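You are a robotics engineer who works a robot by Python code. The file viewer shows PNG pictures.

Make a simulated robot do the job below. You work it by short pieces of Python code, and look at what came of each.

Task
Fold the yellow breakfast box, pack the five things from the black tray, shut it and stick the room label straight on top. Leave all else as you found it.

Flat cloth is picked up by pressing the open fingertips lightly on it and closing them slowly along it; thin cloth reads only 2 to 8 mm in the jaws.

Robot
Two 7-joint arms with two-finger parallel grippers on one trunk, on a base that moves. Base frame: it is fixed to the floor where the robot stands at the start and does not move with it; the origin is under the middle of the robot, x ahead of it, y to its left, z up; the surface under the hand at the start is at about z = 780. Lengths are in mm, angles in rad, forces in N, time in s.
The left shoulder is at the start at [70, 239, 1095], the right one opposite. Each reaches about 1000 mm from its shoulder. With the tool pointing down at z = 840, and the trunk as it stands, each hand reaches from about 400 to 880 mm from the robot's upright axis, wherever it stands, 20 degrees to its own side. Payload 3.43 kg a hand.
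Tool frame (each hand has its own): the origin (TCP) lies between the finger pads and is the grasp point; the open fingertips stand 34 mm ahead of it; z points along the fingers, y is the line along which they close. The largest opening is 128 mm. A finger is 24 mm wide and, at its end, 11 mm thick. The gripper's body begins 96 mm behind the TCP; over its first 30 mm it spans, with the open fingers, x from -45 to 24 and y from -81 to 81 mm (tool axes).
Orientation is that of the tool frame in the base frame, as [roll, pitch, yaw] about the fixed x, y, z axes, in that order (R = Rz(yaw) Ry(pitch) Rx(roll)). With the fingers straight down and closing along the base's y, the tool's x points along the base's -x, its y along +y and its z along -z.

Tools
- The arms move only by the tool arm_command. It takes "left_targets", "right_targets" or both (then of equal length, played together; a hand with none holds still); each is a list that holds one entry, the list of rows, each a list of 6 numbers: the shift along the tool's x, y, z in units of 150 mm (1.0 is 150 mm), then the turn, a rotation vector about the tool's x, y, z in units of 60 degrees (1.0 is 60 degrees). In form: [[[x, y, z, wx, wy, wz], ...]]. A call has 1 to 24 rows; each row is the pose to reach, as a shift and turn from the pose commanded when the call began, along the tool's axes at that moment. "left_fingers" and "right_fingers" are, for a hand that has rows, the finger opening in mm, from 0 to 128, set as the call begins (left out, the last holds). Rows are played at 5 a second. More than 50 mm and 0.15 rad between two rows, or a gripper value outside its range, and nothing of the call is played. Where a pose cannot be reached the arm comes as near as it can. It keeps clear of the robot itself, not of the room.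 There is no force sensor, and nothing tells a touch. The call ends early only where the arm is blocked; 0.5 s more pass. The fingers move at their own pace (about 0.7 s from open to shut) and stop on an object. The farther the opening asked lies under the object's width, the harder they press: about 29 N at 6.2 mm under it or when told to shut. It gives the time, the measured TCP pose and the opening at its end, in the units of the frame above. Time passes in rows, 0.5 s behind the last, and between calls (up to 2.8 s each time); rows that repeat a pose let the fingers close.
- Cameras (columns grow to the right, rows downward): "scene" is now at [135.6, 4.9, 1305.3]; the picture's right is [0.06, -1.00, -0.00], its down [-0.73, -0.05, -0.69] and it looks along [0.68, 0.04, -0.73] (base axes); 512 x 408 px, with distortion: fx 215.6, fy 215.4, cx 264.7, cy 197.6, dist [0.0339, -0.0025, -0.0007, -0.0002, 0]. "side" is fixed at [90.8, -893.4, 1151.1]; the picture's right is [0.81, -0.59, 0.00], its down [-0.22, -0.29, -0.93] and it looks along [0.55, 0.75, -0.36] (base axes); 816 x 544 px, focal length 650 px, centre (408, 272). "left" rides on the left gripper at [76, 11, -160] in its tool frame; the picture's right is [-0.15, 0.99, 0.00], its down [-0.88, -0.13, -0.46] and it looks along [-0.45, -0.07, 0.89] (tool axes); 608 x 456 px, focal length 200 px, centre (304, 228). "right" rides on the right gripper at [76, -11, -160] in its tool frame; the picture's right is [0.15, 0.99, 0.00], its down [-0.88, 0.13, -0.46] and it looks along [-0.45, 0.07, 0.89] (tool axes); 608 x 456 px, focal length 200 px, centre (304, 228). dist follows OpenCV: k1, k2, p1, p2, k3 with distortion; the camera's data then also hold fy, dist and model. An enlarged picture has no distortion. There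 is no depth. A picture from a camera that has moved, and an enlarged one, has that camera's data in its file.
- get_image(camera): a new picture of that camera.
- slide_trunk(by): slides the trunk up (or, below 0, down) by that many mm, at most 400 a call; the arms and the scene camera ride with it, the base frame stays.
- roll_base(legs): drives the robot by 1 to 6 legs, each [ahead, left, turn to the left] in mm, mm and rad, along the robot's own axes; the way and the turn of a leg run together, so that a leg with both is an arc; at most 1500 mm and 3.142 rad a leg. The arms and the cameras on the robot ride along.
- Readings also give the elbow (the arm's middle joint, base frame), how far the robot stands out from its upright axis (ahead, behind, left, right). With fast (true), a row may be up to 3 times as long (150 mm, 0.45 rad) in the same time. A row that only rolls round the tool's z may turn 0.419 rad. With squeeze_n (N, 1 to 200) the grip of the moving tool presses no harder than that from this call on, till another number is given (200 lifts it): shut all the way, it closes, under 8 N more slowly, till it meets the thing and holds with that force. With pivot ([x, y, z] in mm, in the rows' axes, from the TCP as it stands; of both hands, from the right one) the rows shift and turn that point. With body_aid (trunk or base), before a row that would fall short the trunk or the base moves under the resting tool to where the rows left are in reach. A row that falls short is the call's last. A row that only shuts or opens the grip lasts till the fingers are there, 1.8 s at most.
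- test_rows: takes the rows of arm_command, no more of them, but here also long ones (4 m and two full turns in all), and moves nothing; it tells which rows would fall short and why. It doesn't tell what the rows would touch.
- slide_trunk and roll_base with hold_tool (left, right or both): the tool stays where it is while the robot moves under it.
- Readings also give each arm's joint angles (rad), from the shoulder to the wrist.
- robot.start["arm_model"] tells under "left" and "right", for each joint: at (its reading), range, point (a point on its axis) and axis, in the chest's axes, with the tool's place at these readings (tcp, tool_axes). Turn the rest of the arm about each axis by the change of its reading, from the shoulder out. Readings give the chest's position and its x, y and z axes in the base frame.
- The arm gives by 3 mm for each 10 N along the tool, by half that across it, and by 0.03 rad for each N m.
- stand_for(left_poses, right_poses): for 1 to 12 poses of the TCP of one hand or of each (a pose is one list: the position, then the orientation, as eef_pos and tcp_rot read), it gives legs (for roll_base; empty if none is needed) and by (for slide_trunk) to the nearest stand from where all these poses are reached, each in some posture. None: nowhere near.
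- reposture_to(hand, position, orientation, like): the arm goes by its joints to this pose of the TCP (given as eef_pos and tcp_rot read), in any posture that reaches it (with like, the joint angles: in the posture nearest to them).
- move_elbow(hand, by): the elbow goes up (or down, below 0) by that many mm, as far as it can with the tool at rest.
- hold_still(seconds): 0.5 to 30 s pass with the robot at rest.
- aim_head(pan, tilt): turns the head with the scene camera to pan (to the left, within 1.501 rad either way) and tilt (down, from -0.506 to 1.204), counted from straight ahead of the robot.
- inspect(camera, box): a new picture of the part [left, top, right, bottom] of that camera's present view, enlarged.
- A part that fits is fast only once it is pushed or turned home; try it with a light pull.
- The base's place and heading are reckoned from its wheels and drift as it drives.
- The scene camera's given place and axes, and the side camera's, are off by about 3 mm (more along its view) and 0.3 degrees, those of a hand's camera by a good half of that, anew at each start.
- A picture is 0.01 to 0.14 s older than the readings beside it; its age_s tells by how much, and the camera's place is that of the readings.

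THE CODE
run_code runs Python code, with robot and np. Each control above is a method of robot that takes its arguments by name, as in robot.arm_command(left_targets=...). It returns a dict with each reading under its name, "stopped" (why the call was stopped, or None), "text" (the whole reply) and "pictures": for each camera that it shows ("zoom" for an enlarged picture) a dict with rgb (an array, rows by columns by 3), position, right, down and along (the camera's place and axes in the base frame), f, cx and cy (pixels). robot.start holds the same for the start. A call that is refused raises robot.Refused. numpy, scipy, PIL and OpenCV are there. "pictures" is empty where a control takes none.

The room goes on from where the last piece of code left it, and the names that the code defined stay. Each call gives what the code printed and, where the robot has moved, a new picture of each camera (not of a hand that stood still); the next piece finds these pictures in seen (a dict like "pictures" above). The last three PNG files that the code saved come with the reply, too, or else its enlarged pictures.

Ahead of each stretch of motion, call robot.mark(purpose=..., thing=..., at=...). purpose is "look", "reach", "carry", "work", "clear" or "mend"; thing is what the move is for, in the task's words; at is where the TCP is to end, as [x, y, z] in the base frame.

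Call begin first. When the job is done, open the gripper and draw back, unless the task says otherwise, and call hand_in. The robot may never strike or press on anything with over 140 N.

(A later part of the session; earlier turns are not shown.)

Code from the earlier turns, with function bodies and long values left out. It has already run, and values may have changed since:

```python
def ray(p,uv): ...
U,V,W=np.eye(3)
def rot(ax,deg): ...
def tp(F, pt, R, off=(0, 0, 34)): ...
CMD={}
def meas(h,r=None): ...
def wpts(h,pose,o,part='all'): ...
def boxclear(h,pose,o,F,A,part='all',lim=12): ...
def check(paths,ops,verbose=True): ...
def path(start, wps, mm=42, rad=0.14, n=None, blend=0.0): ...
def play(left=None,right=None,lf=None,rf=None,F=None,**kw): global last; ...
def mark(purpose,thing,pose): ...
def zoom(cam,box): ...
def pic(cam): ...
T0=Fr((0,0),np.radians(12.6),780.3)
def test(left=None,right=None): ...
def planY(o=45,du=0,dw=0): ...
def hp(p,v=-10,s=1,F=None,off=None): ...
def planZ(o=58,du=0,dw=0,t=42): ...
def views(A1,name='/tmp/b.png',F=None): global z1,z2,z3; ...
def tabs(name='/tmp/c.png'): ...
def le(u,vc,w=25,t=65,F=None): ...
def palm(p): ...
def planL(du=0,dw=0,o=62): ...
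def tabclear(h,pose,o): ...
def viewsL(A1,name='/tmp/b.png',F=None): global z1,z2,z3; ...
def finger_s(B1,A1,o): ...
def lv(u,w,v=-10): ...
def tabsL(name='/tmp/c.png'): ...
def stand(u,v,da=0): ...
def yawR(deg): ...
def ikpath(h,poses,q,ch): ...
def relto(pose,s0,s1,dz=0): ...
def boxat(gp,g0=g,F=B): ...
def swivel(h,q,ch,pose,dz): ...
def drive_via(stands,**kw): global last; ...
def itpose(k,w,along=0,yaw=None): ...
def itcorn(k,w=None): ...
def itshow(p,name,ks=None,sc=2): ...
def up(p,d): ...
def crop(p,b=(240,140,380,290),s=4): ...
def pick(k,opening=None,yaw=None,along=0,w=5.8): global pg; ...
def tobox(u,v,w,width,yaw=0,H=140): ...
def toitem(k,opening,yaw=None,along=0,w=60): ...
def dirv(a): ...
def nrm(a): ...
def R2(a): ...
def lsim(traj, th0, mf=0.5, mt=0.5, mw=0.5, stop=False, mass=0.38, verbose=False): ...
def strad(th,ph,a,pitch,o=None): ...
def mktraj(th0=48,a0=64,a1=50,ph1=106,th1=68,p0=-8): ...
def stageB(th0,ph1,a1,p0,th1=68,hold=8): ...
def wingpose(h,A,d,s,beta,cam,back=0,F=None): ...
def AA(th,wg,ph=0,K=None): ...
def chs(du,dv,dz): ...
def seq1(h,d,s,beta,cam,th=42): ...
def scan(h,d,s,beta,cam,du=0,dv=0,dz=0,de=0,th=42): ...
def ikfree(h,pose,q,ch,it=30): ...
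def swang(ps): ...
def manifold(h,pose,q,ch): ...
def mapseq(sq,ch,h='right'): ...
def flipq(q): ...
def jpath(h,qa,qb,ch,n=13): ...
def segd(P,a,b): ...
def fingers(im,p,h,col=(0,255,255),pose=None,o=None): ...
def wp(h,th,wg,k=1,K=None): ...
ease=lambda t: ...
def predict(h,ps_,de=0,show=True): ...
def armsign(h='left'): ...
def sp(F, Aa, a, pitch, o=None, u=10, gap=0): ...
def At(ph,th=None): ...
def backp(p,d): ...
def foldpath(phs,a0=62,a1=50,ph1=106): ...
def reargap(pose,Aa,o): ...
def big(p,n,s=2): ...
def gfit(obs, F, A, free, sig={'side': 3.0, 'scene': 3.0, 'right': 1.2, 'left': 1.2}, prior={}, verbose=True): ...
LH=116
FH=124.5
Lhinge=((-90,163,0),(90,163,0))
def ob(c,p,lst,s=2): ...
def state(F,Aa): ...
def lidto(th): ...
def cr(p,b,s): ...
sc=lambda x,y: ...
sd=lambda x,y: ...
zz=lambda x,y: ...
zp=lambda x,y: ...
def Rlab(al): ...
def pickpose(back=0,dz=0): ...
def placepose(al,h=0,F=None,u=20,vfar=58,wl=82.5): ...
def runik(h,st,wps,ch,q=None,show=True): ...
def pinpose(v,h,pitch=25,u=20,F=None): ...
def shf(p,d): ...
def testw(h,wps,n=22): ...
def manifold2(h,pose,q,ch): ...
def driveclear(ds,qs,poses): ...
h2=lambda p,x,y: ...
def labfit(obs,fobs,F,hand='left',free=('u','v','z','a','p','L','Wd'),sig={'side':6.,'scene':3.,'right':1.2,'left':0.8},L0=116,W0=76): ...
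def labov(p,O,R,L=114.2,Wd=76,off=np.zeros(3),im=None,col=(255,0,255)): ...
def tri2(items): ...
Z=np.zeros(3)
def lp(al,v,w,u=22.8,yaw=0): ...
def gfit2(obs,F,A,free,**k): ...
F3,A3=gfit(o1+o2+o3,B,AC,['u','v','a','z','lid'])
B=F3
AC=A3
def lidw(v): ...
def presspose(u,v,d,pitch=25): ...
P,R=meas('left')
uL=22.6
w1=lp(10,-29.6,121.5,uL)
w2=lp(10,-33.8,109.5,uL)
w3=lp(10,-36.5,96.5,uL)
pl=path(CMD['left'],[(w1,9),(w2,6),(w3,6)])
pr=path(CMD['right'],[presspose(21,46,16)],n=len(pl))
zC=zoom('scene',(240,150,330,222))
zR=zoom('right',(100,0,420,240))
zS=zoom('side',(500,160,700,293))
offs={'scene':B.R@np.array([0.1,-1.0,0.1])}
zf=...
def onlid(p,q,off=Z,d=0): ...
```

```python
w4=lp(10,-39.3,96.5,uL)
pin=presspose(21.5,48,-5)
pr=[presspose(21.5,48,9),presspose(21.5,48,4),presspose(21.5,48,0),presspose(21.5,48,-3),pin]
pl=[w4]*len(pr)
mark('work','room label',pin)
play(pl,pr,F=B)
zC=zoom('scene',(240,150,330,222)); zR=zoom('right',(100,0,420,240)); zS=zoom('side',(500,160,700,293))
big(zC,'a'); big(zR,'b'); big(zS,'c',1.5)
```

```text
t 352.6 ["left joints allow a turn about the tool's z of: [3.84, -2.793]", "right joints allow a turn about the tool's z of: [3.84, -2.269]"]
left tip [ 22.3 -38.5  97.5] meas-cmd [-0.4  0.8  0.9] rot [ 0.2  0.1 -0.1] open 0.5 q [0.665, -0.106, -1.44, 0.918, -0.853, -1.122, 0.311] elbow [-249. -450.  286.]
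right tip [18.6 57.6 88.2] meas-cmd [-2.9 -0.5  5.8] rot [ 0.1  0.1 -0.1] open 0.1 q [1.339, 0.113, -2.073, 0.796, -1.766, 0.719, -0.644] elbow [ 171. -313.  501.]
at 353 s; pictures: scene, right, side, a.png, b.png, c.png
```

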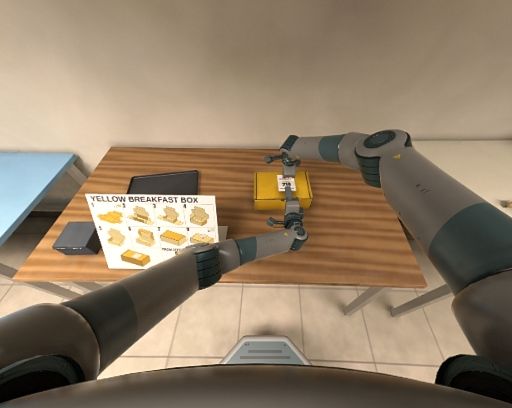

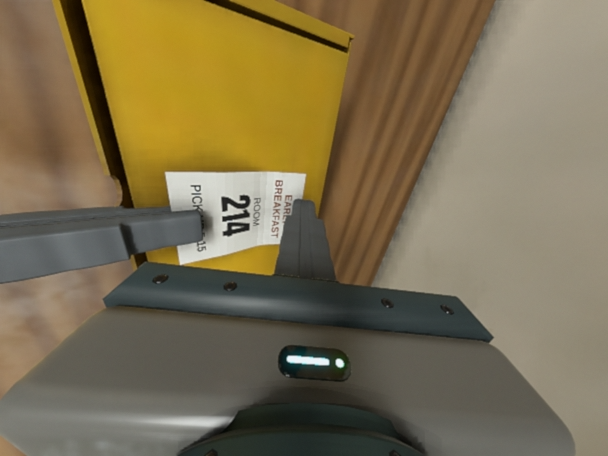

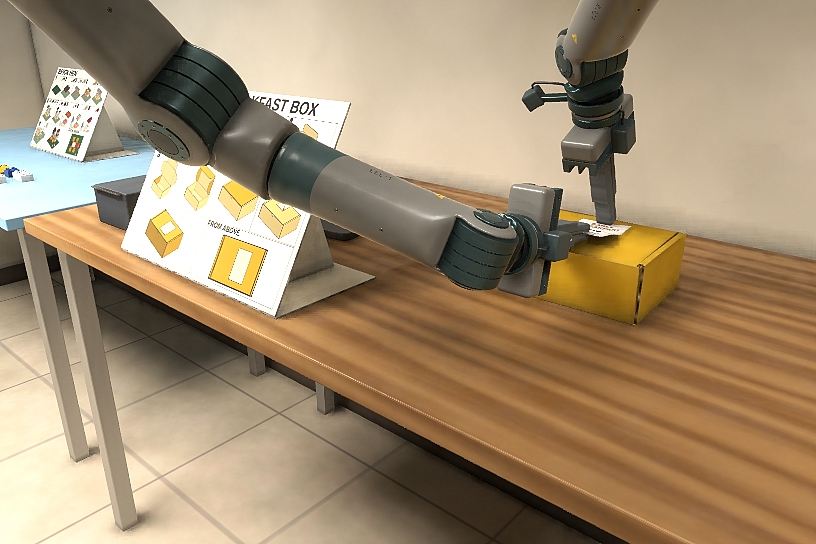

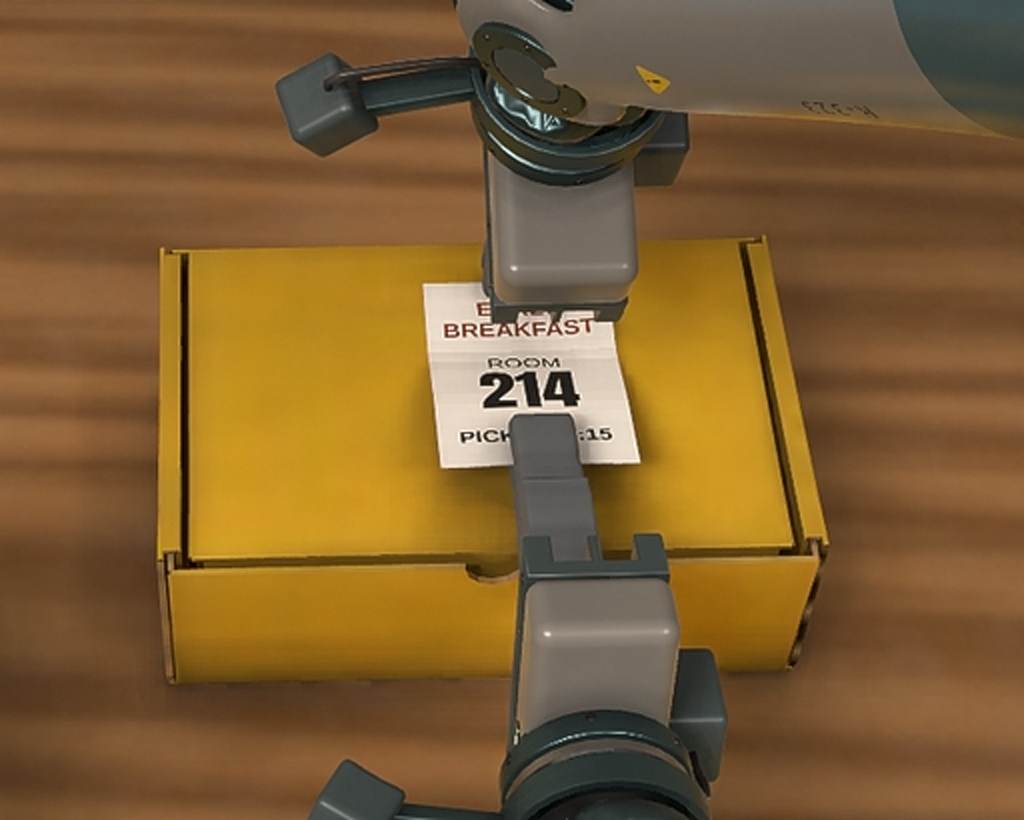

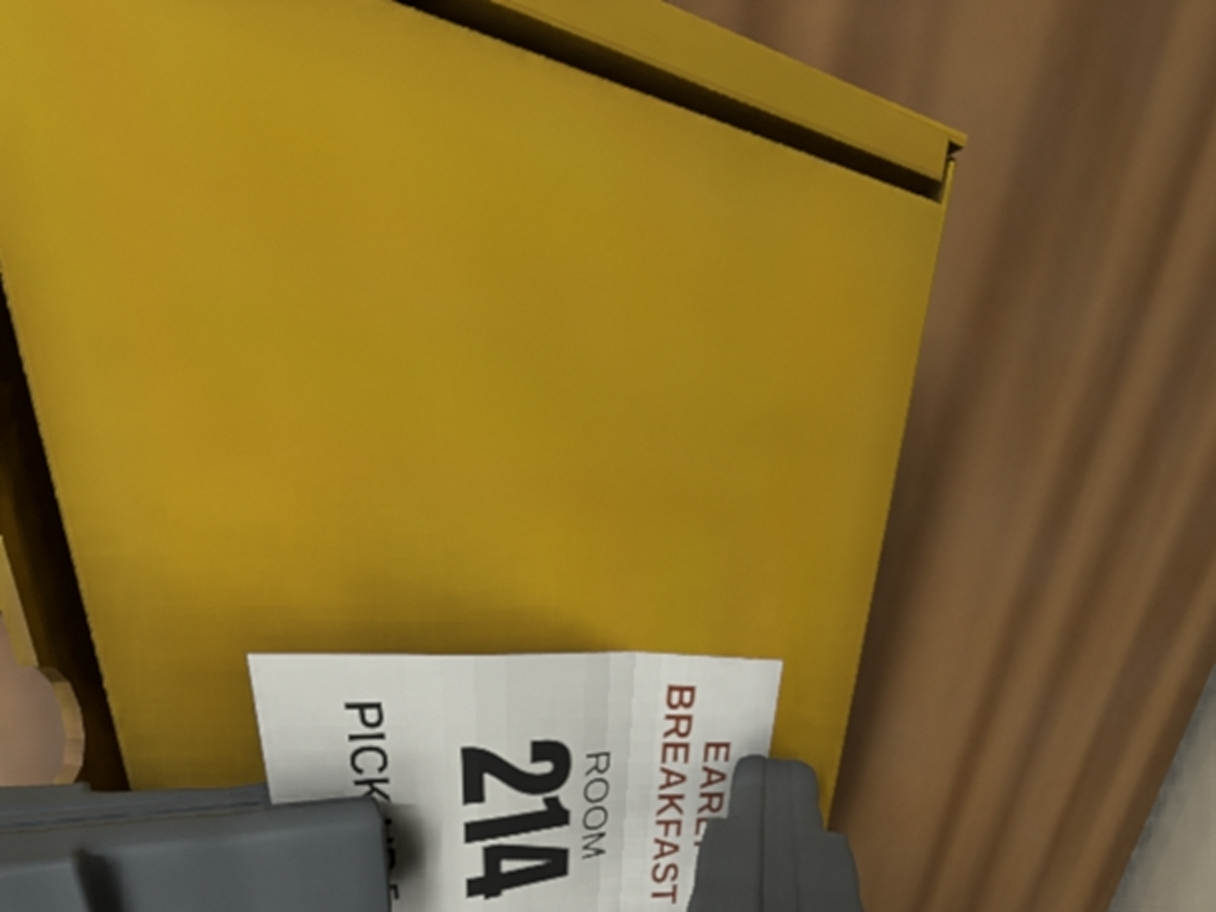

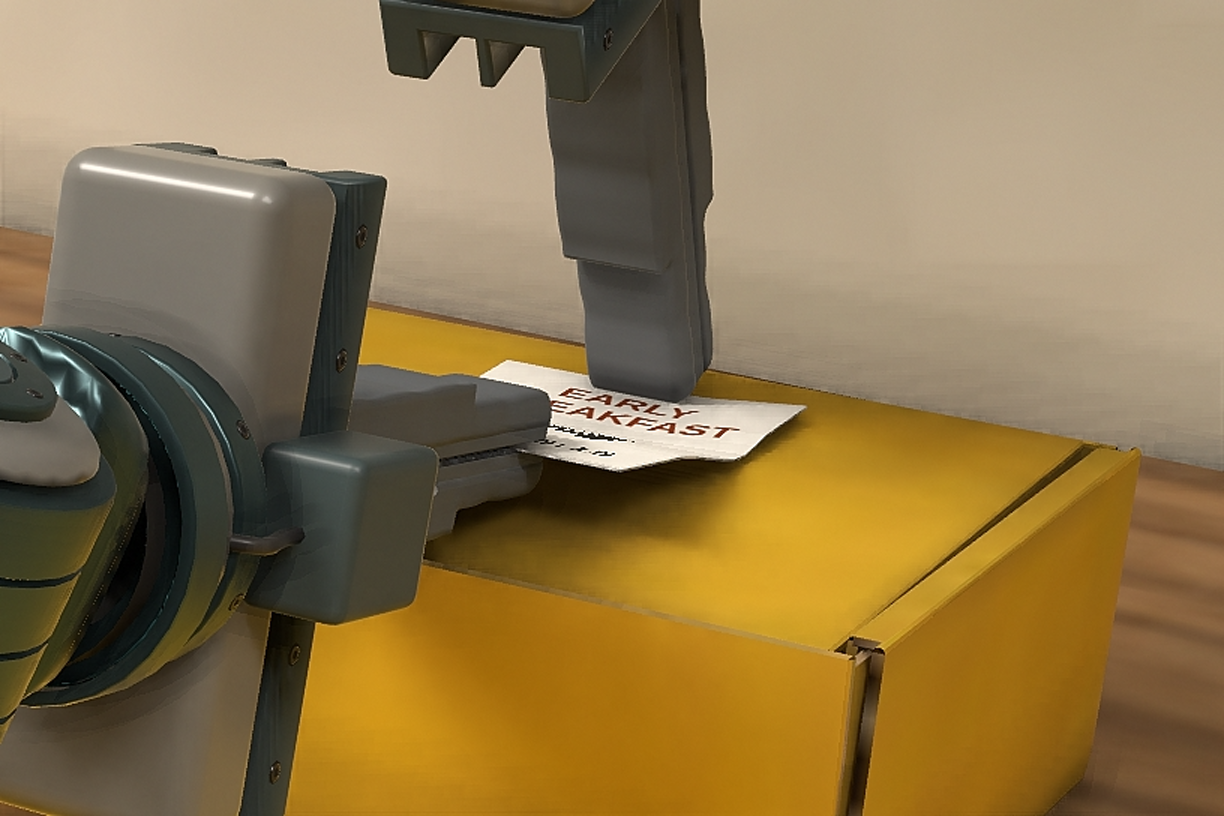

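```python
print('far-left',onlid(zR,(782,660)),onlid(zC,(423,284),offs['scene']),'bend',onlid(zR,(636,652)))
a=lp(10,-39.8,98,uL); b=lp(10,-52,99,uL); c=lp(10,-75,104,uL); d=lp(10,-105,112,uL); e=lp(10,-130,120,uL)
for p_ in (a,b,c): print(boxclear('left',p_,7,B,AC))
mark('clear','room label',e)
play([a,a,b,c,d,e],None,lf=7,F=B)
zC=zoom('scene',(240,150,330,222)); zR=zoom('right',(100,60,420,300)); zS=zoom('side',(500,160,700,293))
big(zC,'a'); big(zR,'b'); big(zS,'c',1.5)
```

```text
far-left [-18.3  57.3  83.1] [-18.3  57.6  83.1] bend [-18.3  19.4  81.6]
{'F': 2.2, 'lid': 4.5, 'tuck': 6.2}
{'F': 6.8, 'lid': 6.0, 'tuck': 11.6}
{'F': 8.6, 'lid': 11.9}
t 354.3 ["left joints allow a turn about the tool's z of: [3.84, -2.967]"]
left tip [  20.7 -128.1  123. ] meas-cmd [-2.   1.9  2.9] rot [ 0.1  0.1 -0.1] open 6.3 q [0.565, -0.003, -1.466, 1.297, -0.86, -1.339, 0.136] elbow [-295. -482.  257.]
at 354 s; pictures: scene, left, side, a.png, b.png, c.png
```

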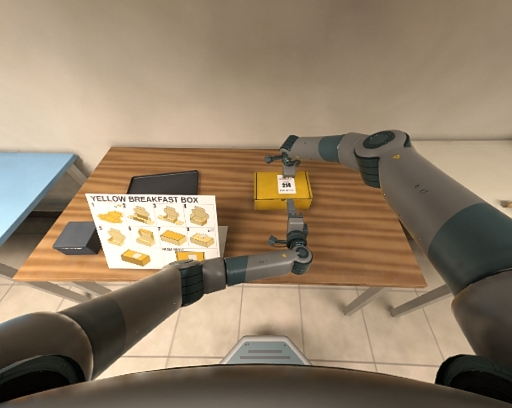

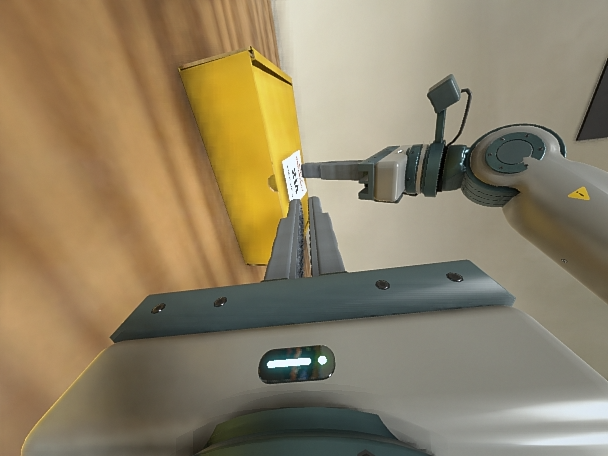

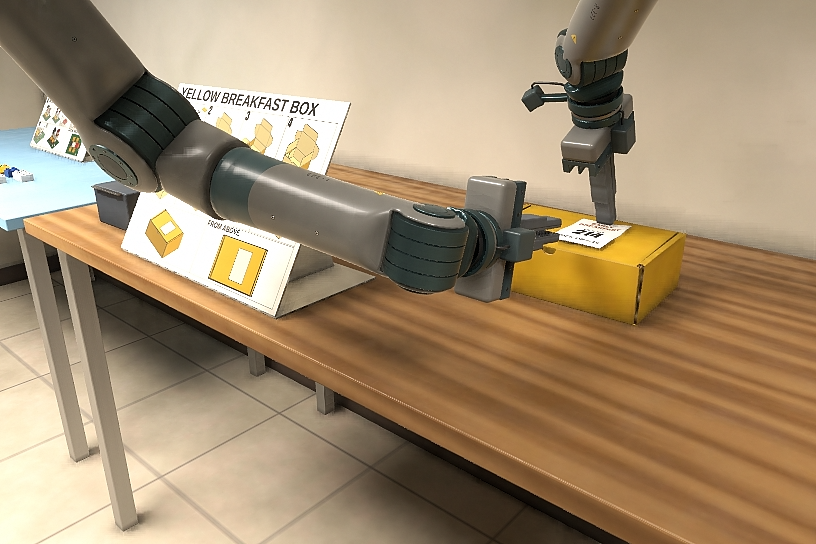

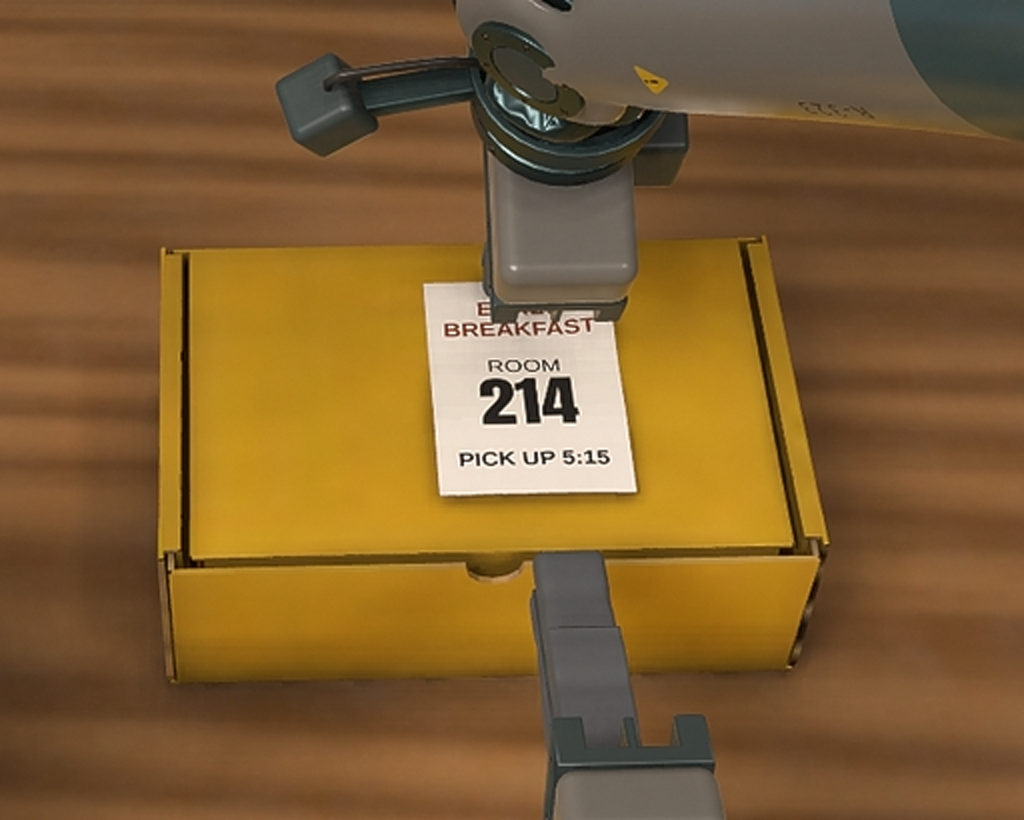

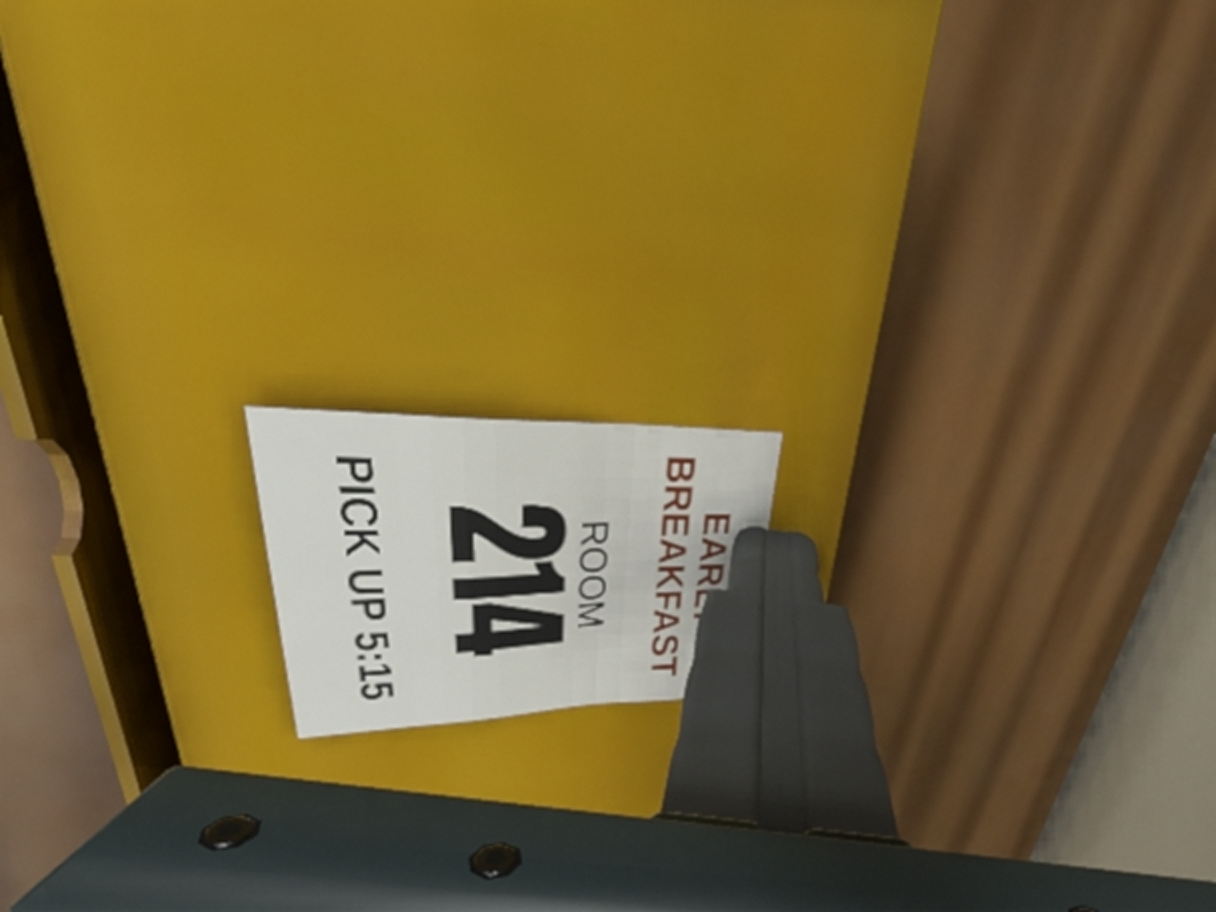

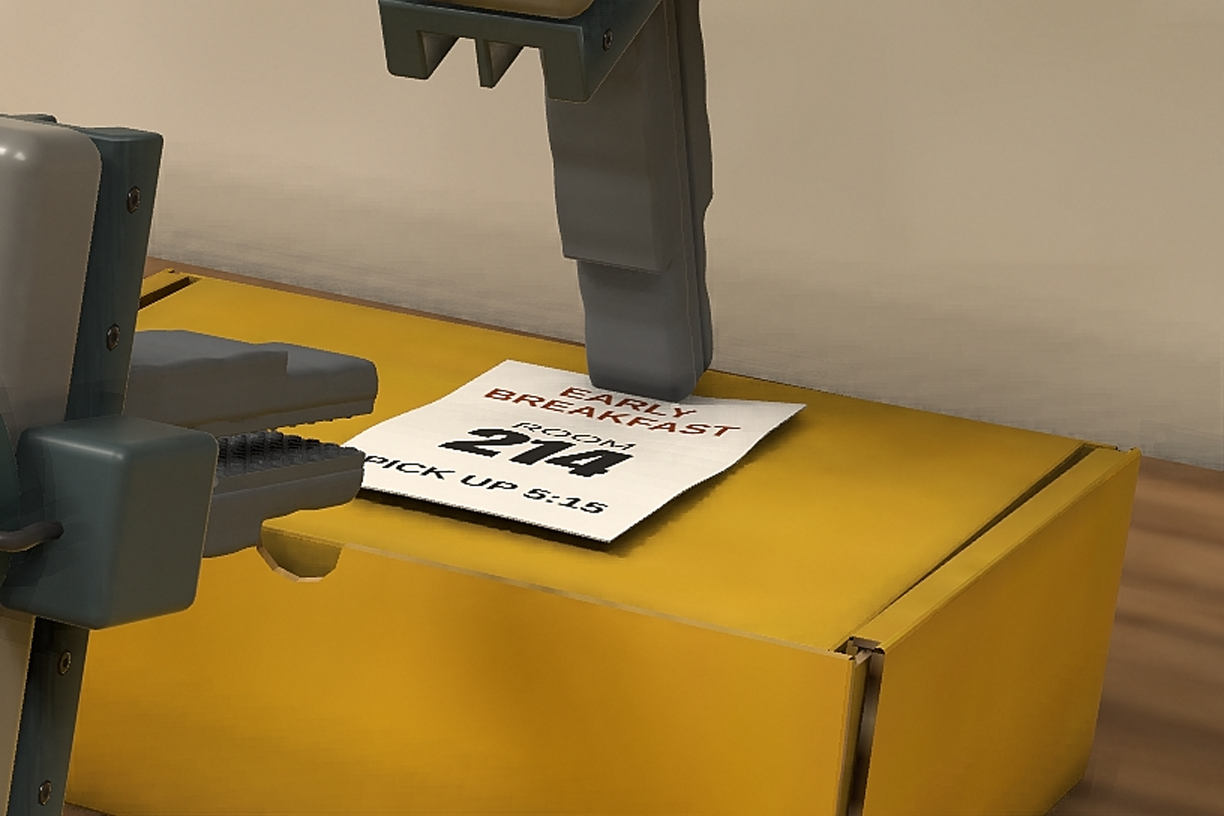

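```python
pr=[presspose(21.5,v,d) for v,d in ((47,-0.5),(37,-0.5),(25,-0.7),(13,-1),(3,-1.5),(-1,-3.5))]
mark('work','room label',pr[-1])
play(None,pr,F=B)
zC=zoom('scene',(240,150,330,222)); zR=zoom('right',(160,60,480,300)); zS=zoom('side',(500,160,700,293))
big(zC,'a'); big(zR,'b'); big(zS,'c',1.5)
```

```text
t 356.0 ["right joints allow a turn about the tool's z of: [4.014, -2.618]"]
right tip [20.4 12.6 87.5] meas-cmd [-1.1  3.3  5.3] rot [ 0.7  0.2 -0.1] open 0.1 q [1.412, 0.197, -2.171, 1.1, -1.95, 0.709, -0.323] elbow [ 210. -312.  529.]
at 356 s; pictures: scene, right, side, a.png, b.png, c.png
```

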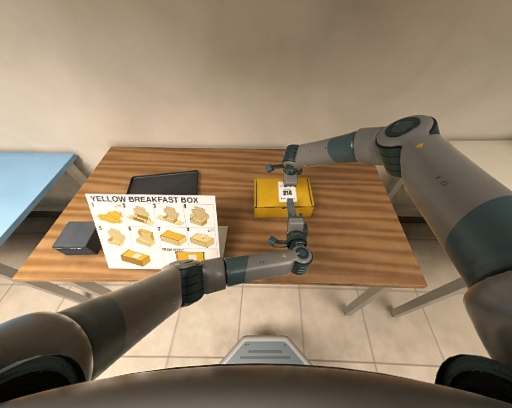

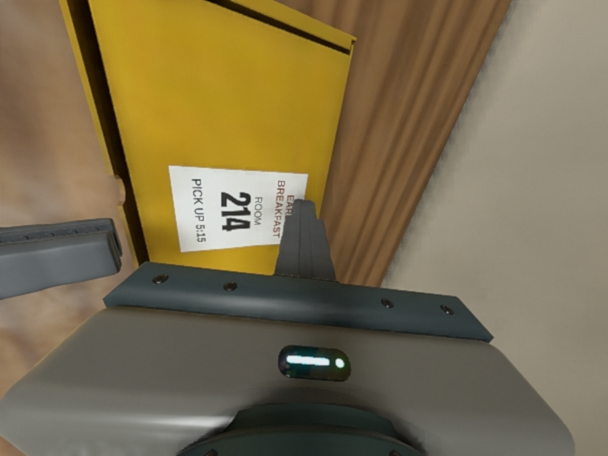

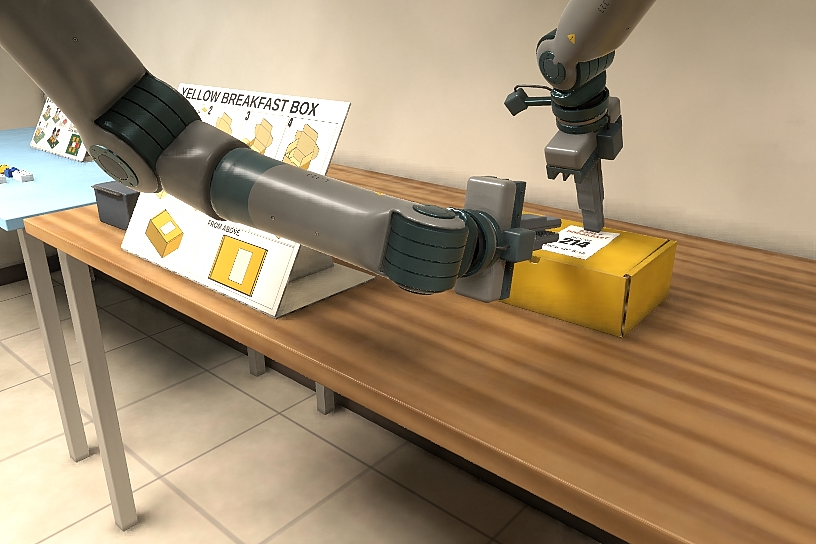

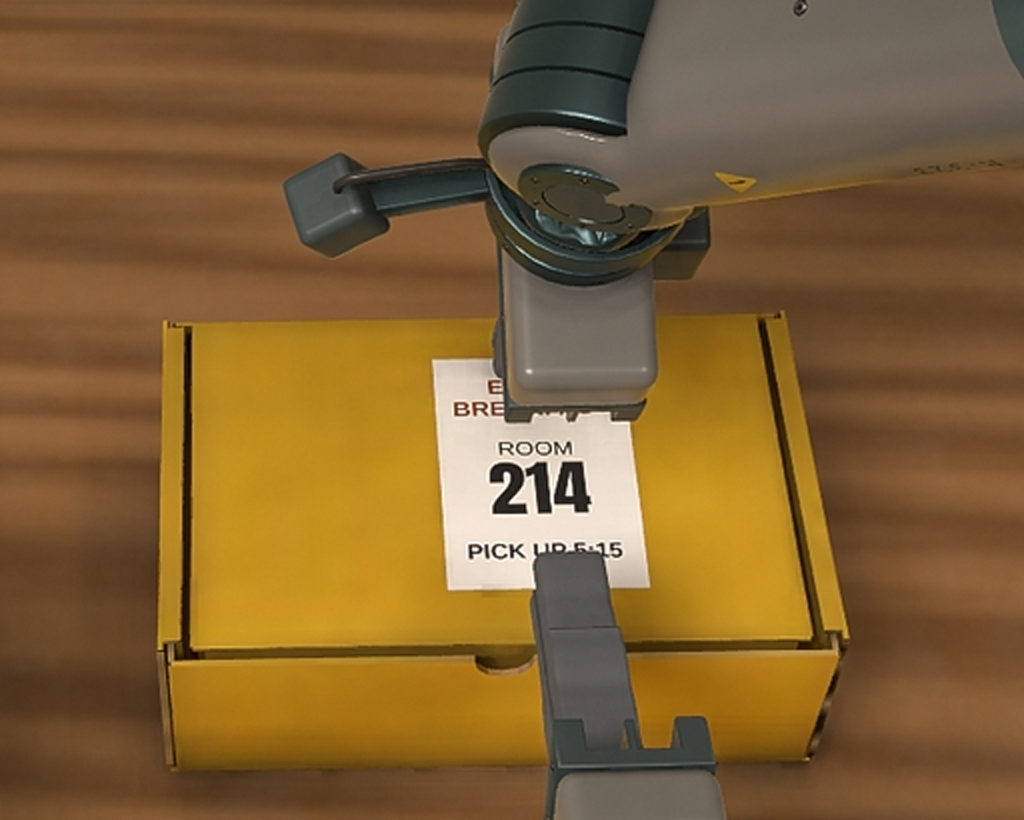

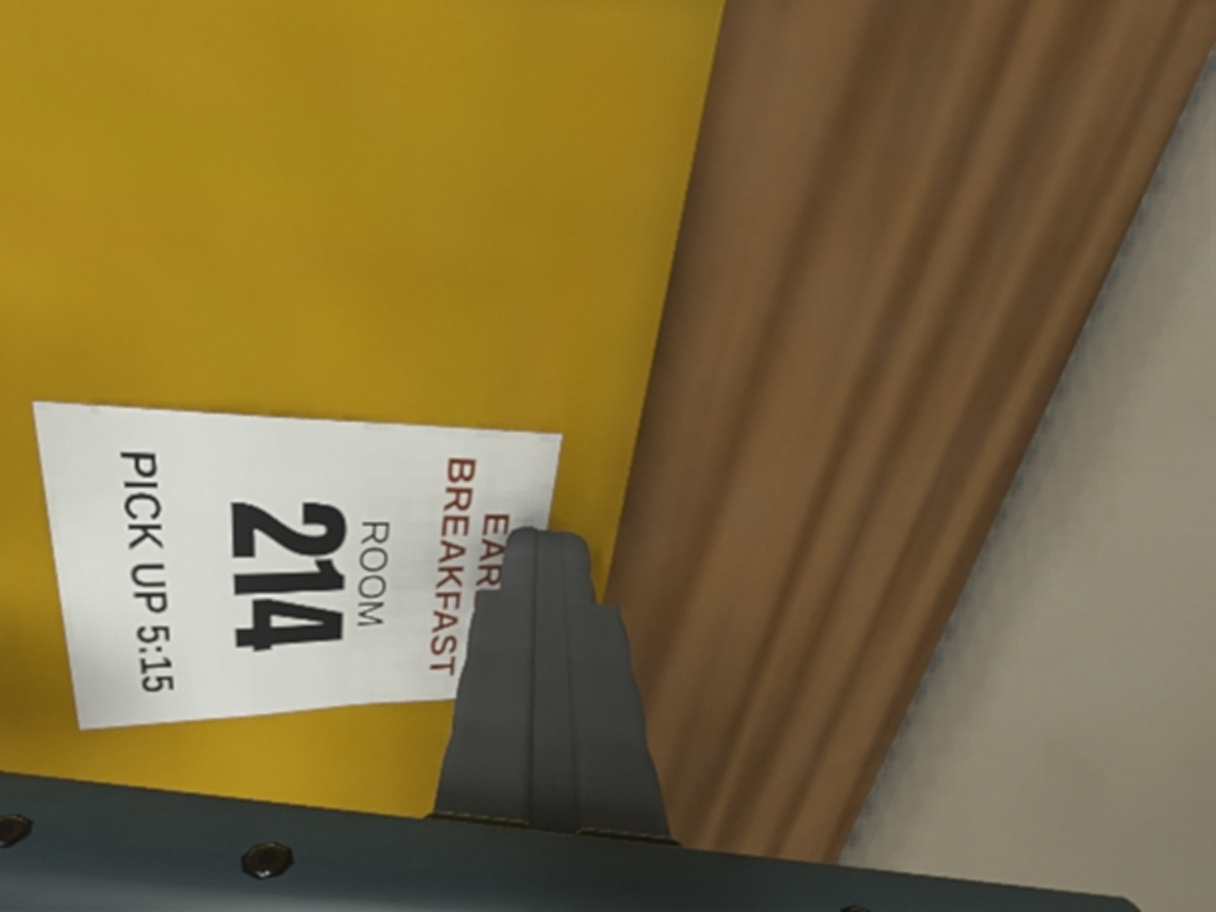

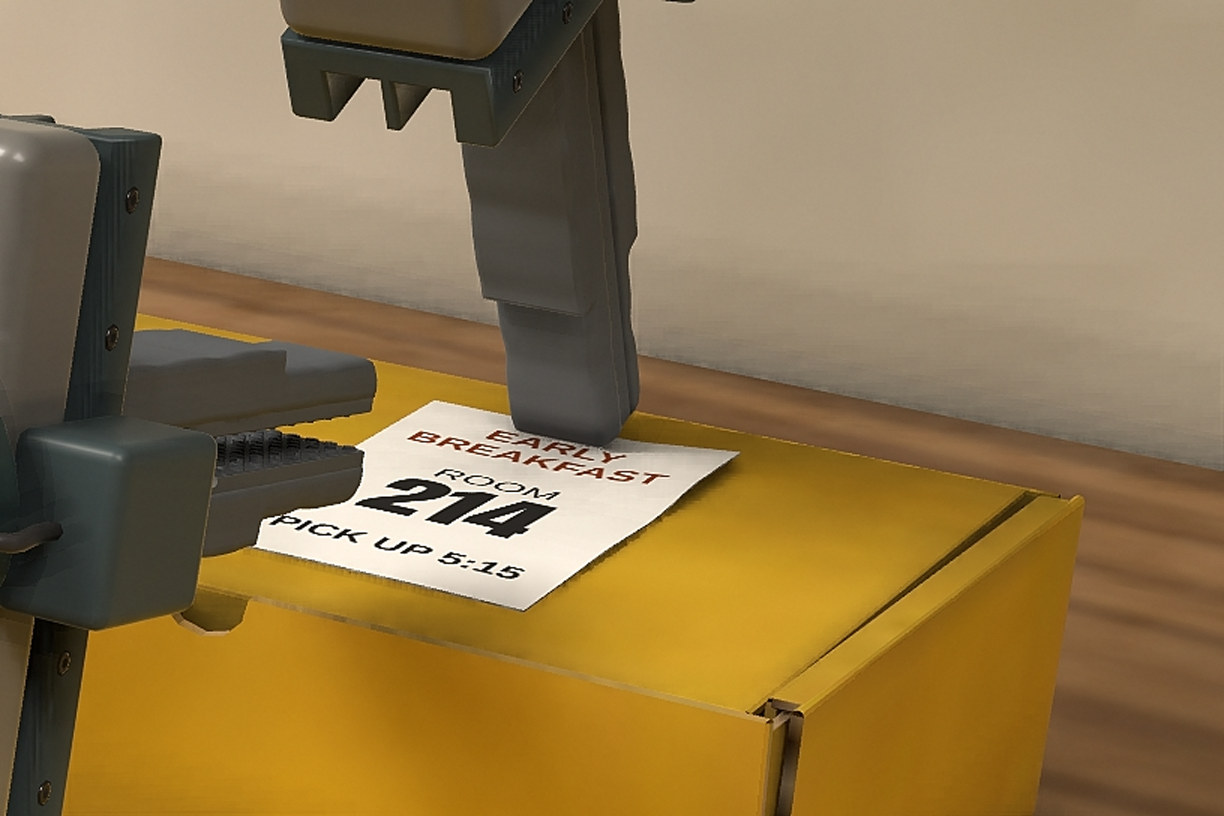

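```python
pR=pic('right')
o1=ob('scene',zC,[('lid',(-LH,163,0),(192,325)),('lid',(LH,163,0),(758,317)),('lid',(-LH,323,0),(190,651)),('lid',(LH,323,0),(814,641)),('F',(-FH,-162,0),(169,660)),('F',(FH,-162,0),(839,650)),('F',(-FH,-82,0),(177,771))])
o2=ob('right',pR,[('lid',(-LH,163,0),(703,110))])+ob('right',zR,[('lid',Lhinge,(725,0)),('lid',Lhinge,(608,598))])
B0=B.shift(0,-45,0)
F4,A4=gfit(o1+o2,B0,AC,['u','v','a'],sig={'scene':1.0,'right':1.0})
print(B.inv(F4.O))
z1=zoom('side',(540,215,630,275)); big(z1,'a',1.5)
z2=zoom('left',(250,100,370,220)); big(z2,'b',2)
z3=zoom('right',(150,150,330,285)); big(z3,'c',2)
```

```text
{'u': 1.1, 'v': 3.2, 'a': -0.3} rms 0.54 max 1.2 {'right': [-0.7, -0.4, -0.0], 'scene': [0.7, 0.4, 0.3]}
[  1.12 -41.76   0.  ]
at 356 s; pictures: a.png, b.png, c.png
```

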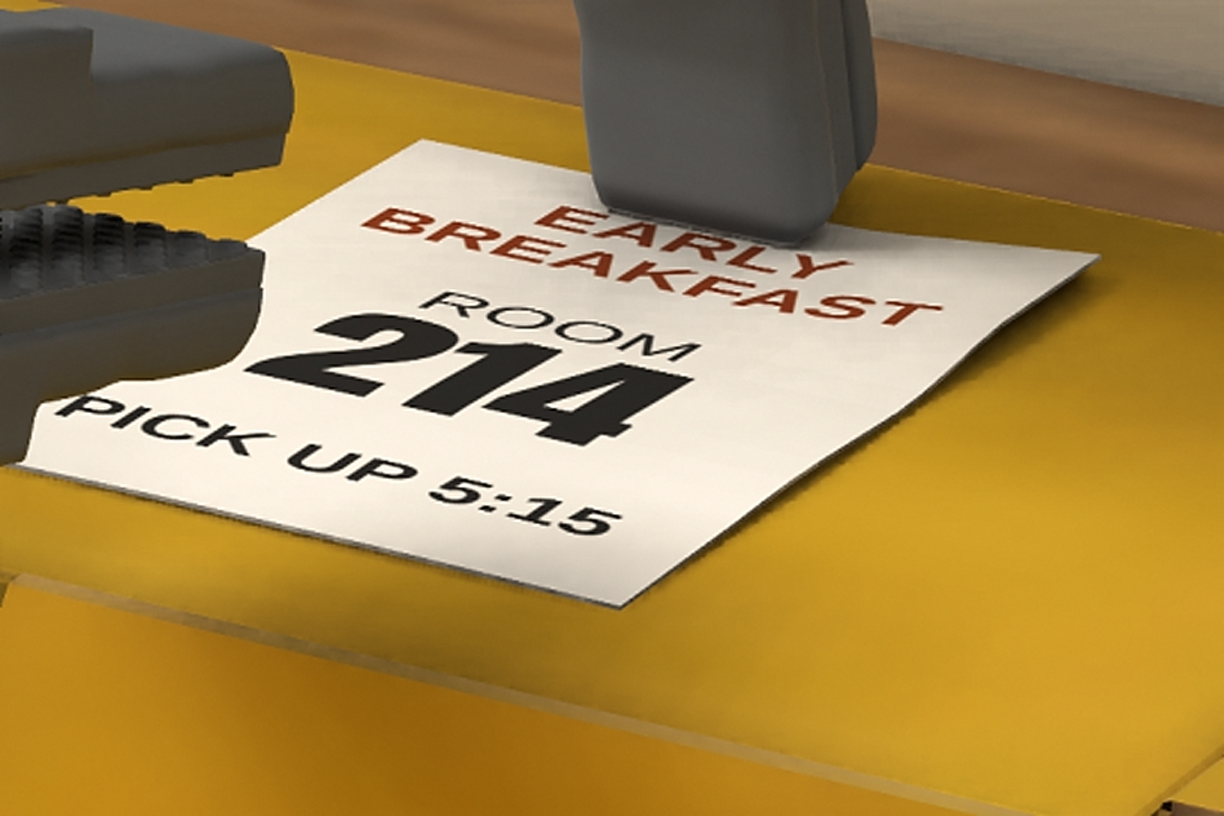

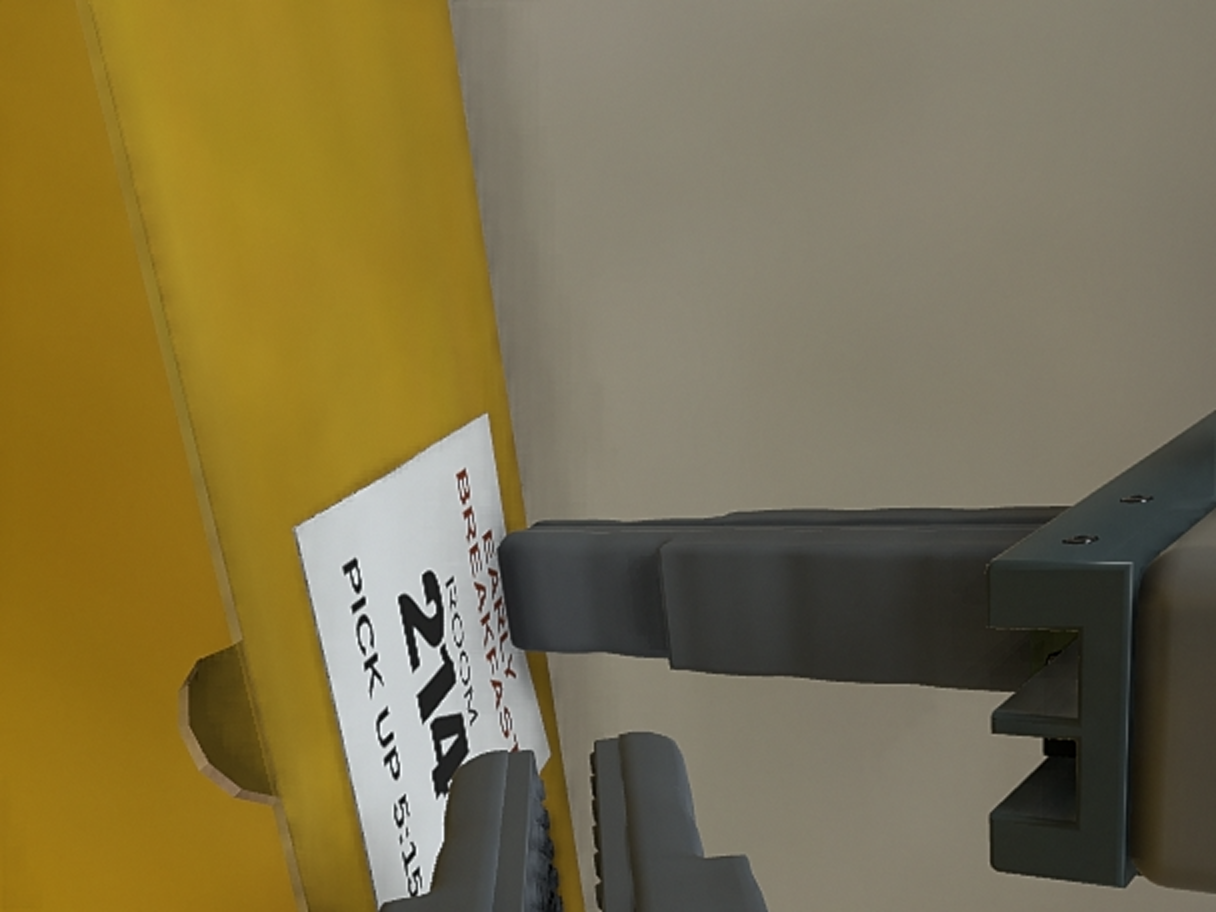

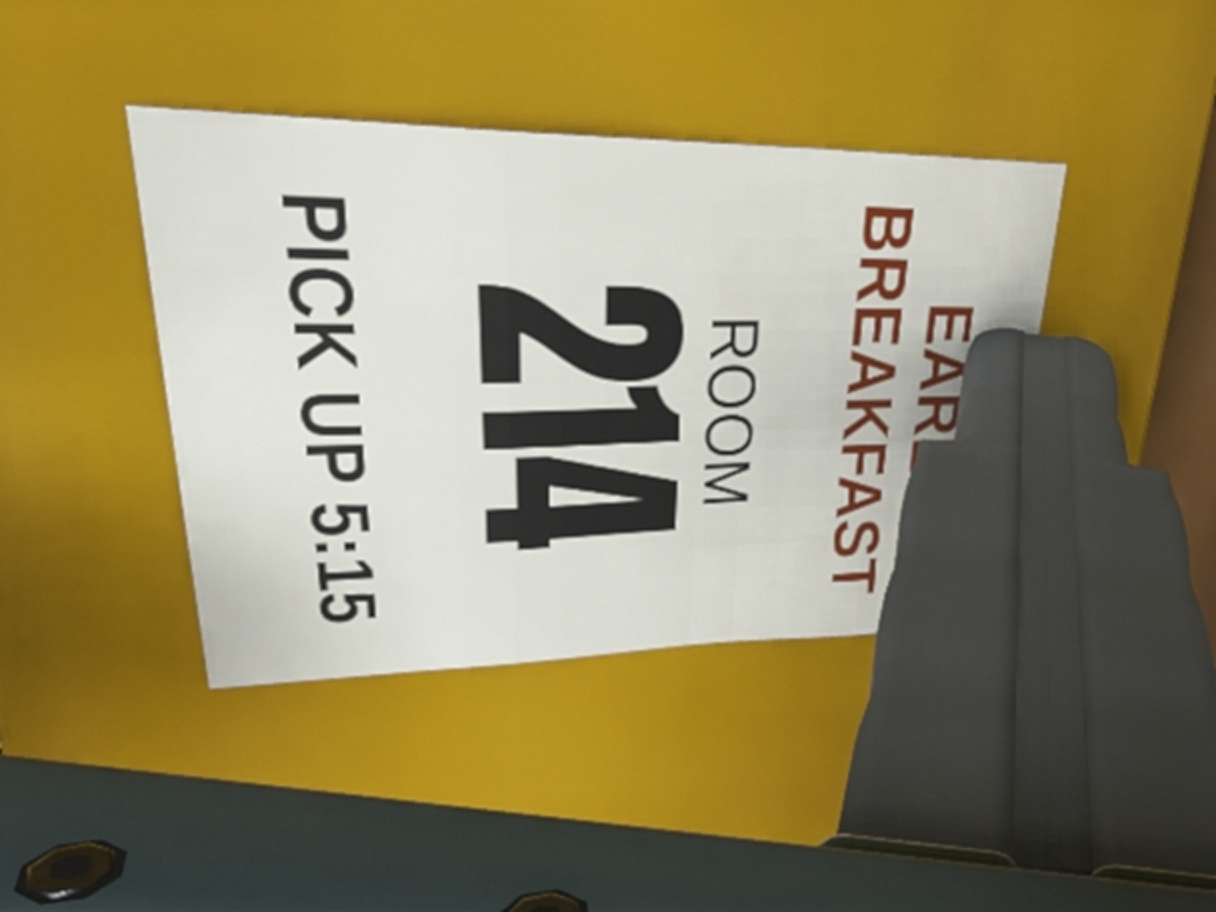

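```python
B=F4
print([onlid(z3,q) for q in ((126,106),(210,688),(1067,165))])
def dabs(pts,cur,d=-3.2,end=10):
    out=[presspose(*cur,9)]
    for u,v in pts: out+=[presspose(u,v,9),presspose(u,v,2.5),presspose(u,v,d),presspose(u,v,d),presspose(u,v,9)]
    out[-1]=presspose(*pts[-1],end)
    return out
X=B.inv(CMD['right'][0]+CMD['right'][1][:,2]*34); print(X)
pr=dabs([(43,41),(43,0),(-1,0),(-1,-40),(43,-40)],(X[0],X[1]-10))
endL=tp(T0,(505,480,185),rot(W,1.5)@Rlab(8))
pl=path(CMD['left'],[endL],mm=25); pl+= [pl[-1]]*(len(pr)-len(pl))
check({'left':pl,'right':pr},{'left':60,'right':0})
print(min(min(boxclear('left',p_,60,B,AC,lim=100).values()) for p_ in pl[1:6]),[boxclear('left',p_,o,B,AC,lim=40) for p_,o in zip(pl[:4],(7,30,60,60))])
print(max(np.linalg.norm(a[0]-b[0]) for a,b in zip(pr[:-1],pr[1:])), test(pl[:24],pr[:24]))
```

```text
[array([-17.9, -58.1,  78.6]), array([ 58.7, -58.5,  78.6]), array([-17.5,  56.3,  83. ])]
[20.12 50.83 81.97]
check 26 rows {'hh': 24.0, 'arm': 63.6, 'sign': 139.3, 'ik': 0.1} {'left': array([ 0.46,  0.08, -1.54,  1.71, -0.97, -1.61, -0.06]), 'right': array([ 1.48,  0.33, -2.24,  1.47, -2.19,  0.78, -0.  ])}
Traceback (most recent call last):
  File "code246", line 13, in <module>
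    print(min(min(boxclear('left',p_,60,B,AC,lim=100).values()) for p_ in pl[1:6]),[boxclear('left',p_,o,B,AC,lim=40) for p_,o in zip(pl[:4],(7,30,60,60))])
          ~~~^^^^^^^^^^^^^^^^^^^^^^^^^^^^^^^^^^^^^^^^^^^^^^^^^^^^^^^^^^^^^^^^^^^^^
  File "code246", line 13, in <genexpr>
    print(min(min(boxclear('left',p_,60,B,AC,lim=100).values()) for p_ in pl[1:6]),[boxclear('left',p_,o,B,AC,lim=40) for p_,o in zip(pl[:4],(7,30,60,60))])
              ~~~^^^^^^^^^^^^^^^^^^^^^^^^^^^^^^^^^^^^^^^^^^^^^^
ValueError: min() iterable argument is empty
at 356 s; pictures: none, as the robot has not moved
```

```python
pl=path(CMD['left'],[endL],n=9)
print([boxclear('left',p_,36,B,AC,lim=40) for p_ in [CMD['left']]+pl[:2]])
r=check({'left':pl,'right':pr[:9]},{'left':36,'right':0})
if r['hh']>12 and r['sign']>40:
    mark('work','room label',pr[8])
    if play(pl,pr[:9],lf=36,F=B):
        z1=zoom('side',(540,205,650,278)); big(z1,'a',1.5)
```

```text
[{'F': 10.0, 'lid': 17.7, 'tuck': 17.7}, {'F': 24.0, 'lid': 32.1, 'tuck': 32.1}, {'F': 38.8}]
check 9 rows {'hh': 30.3, 'arm': 101.2, 'sign': 137.1, 'ik': 0.1} {'left': array([ 0.46,  0.08, -1.54,  1.71, -0.97, -1.61, -0.06]), 'right': array([ 1.44,  0.28, -2.22,  1.28, -2.07,  0.72, -0.16])}
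t 358.5 ["left joints allow a turn about the tool's z of: [3.316, -3.316]", "right joints allow a turn about the tool's z of: [4.014, -2.967]"]
left tip [   5.5 -207.8  187. ] meas-cmd [ 0.3 -0.9  0.2] rot [0.3 0.3 0.1] open 35.7 q [0.469, 0.079, -1.56, 1.719, -0.967, -1.63, -0.061] elbow [-332. -479.  229.]
right tip [40.8  9.4 87.8] meas-cmd [-2.2 -0.7  5.5] rot [ 0.2  0.1 -0. ] open 0.1 q [1.414, 0.309, -2.136, 1.316, -2.119, 0.778, -0.18] elbow [ 258. -277.  532.]
at 359 s; pictures: scene, right, left, side, a.png
```

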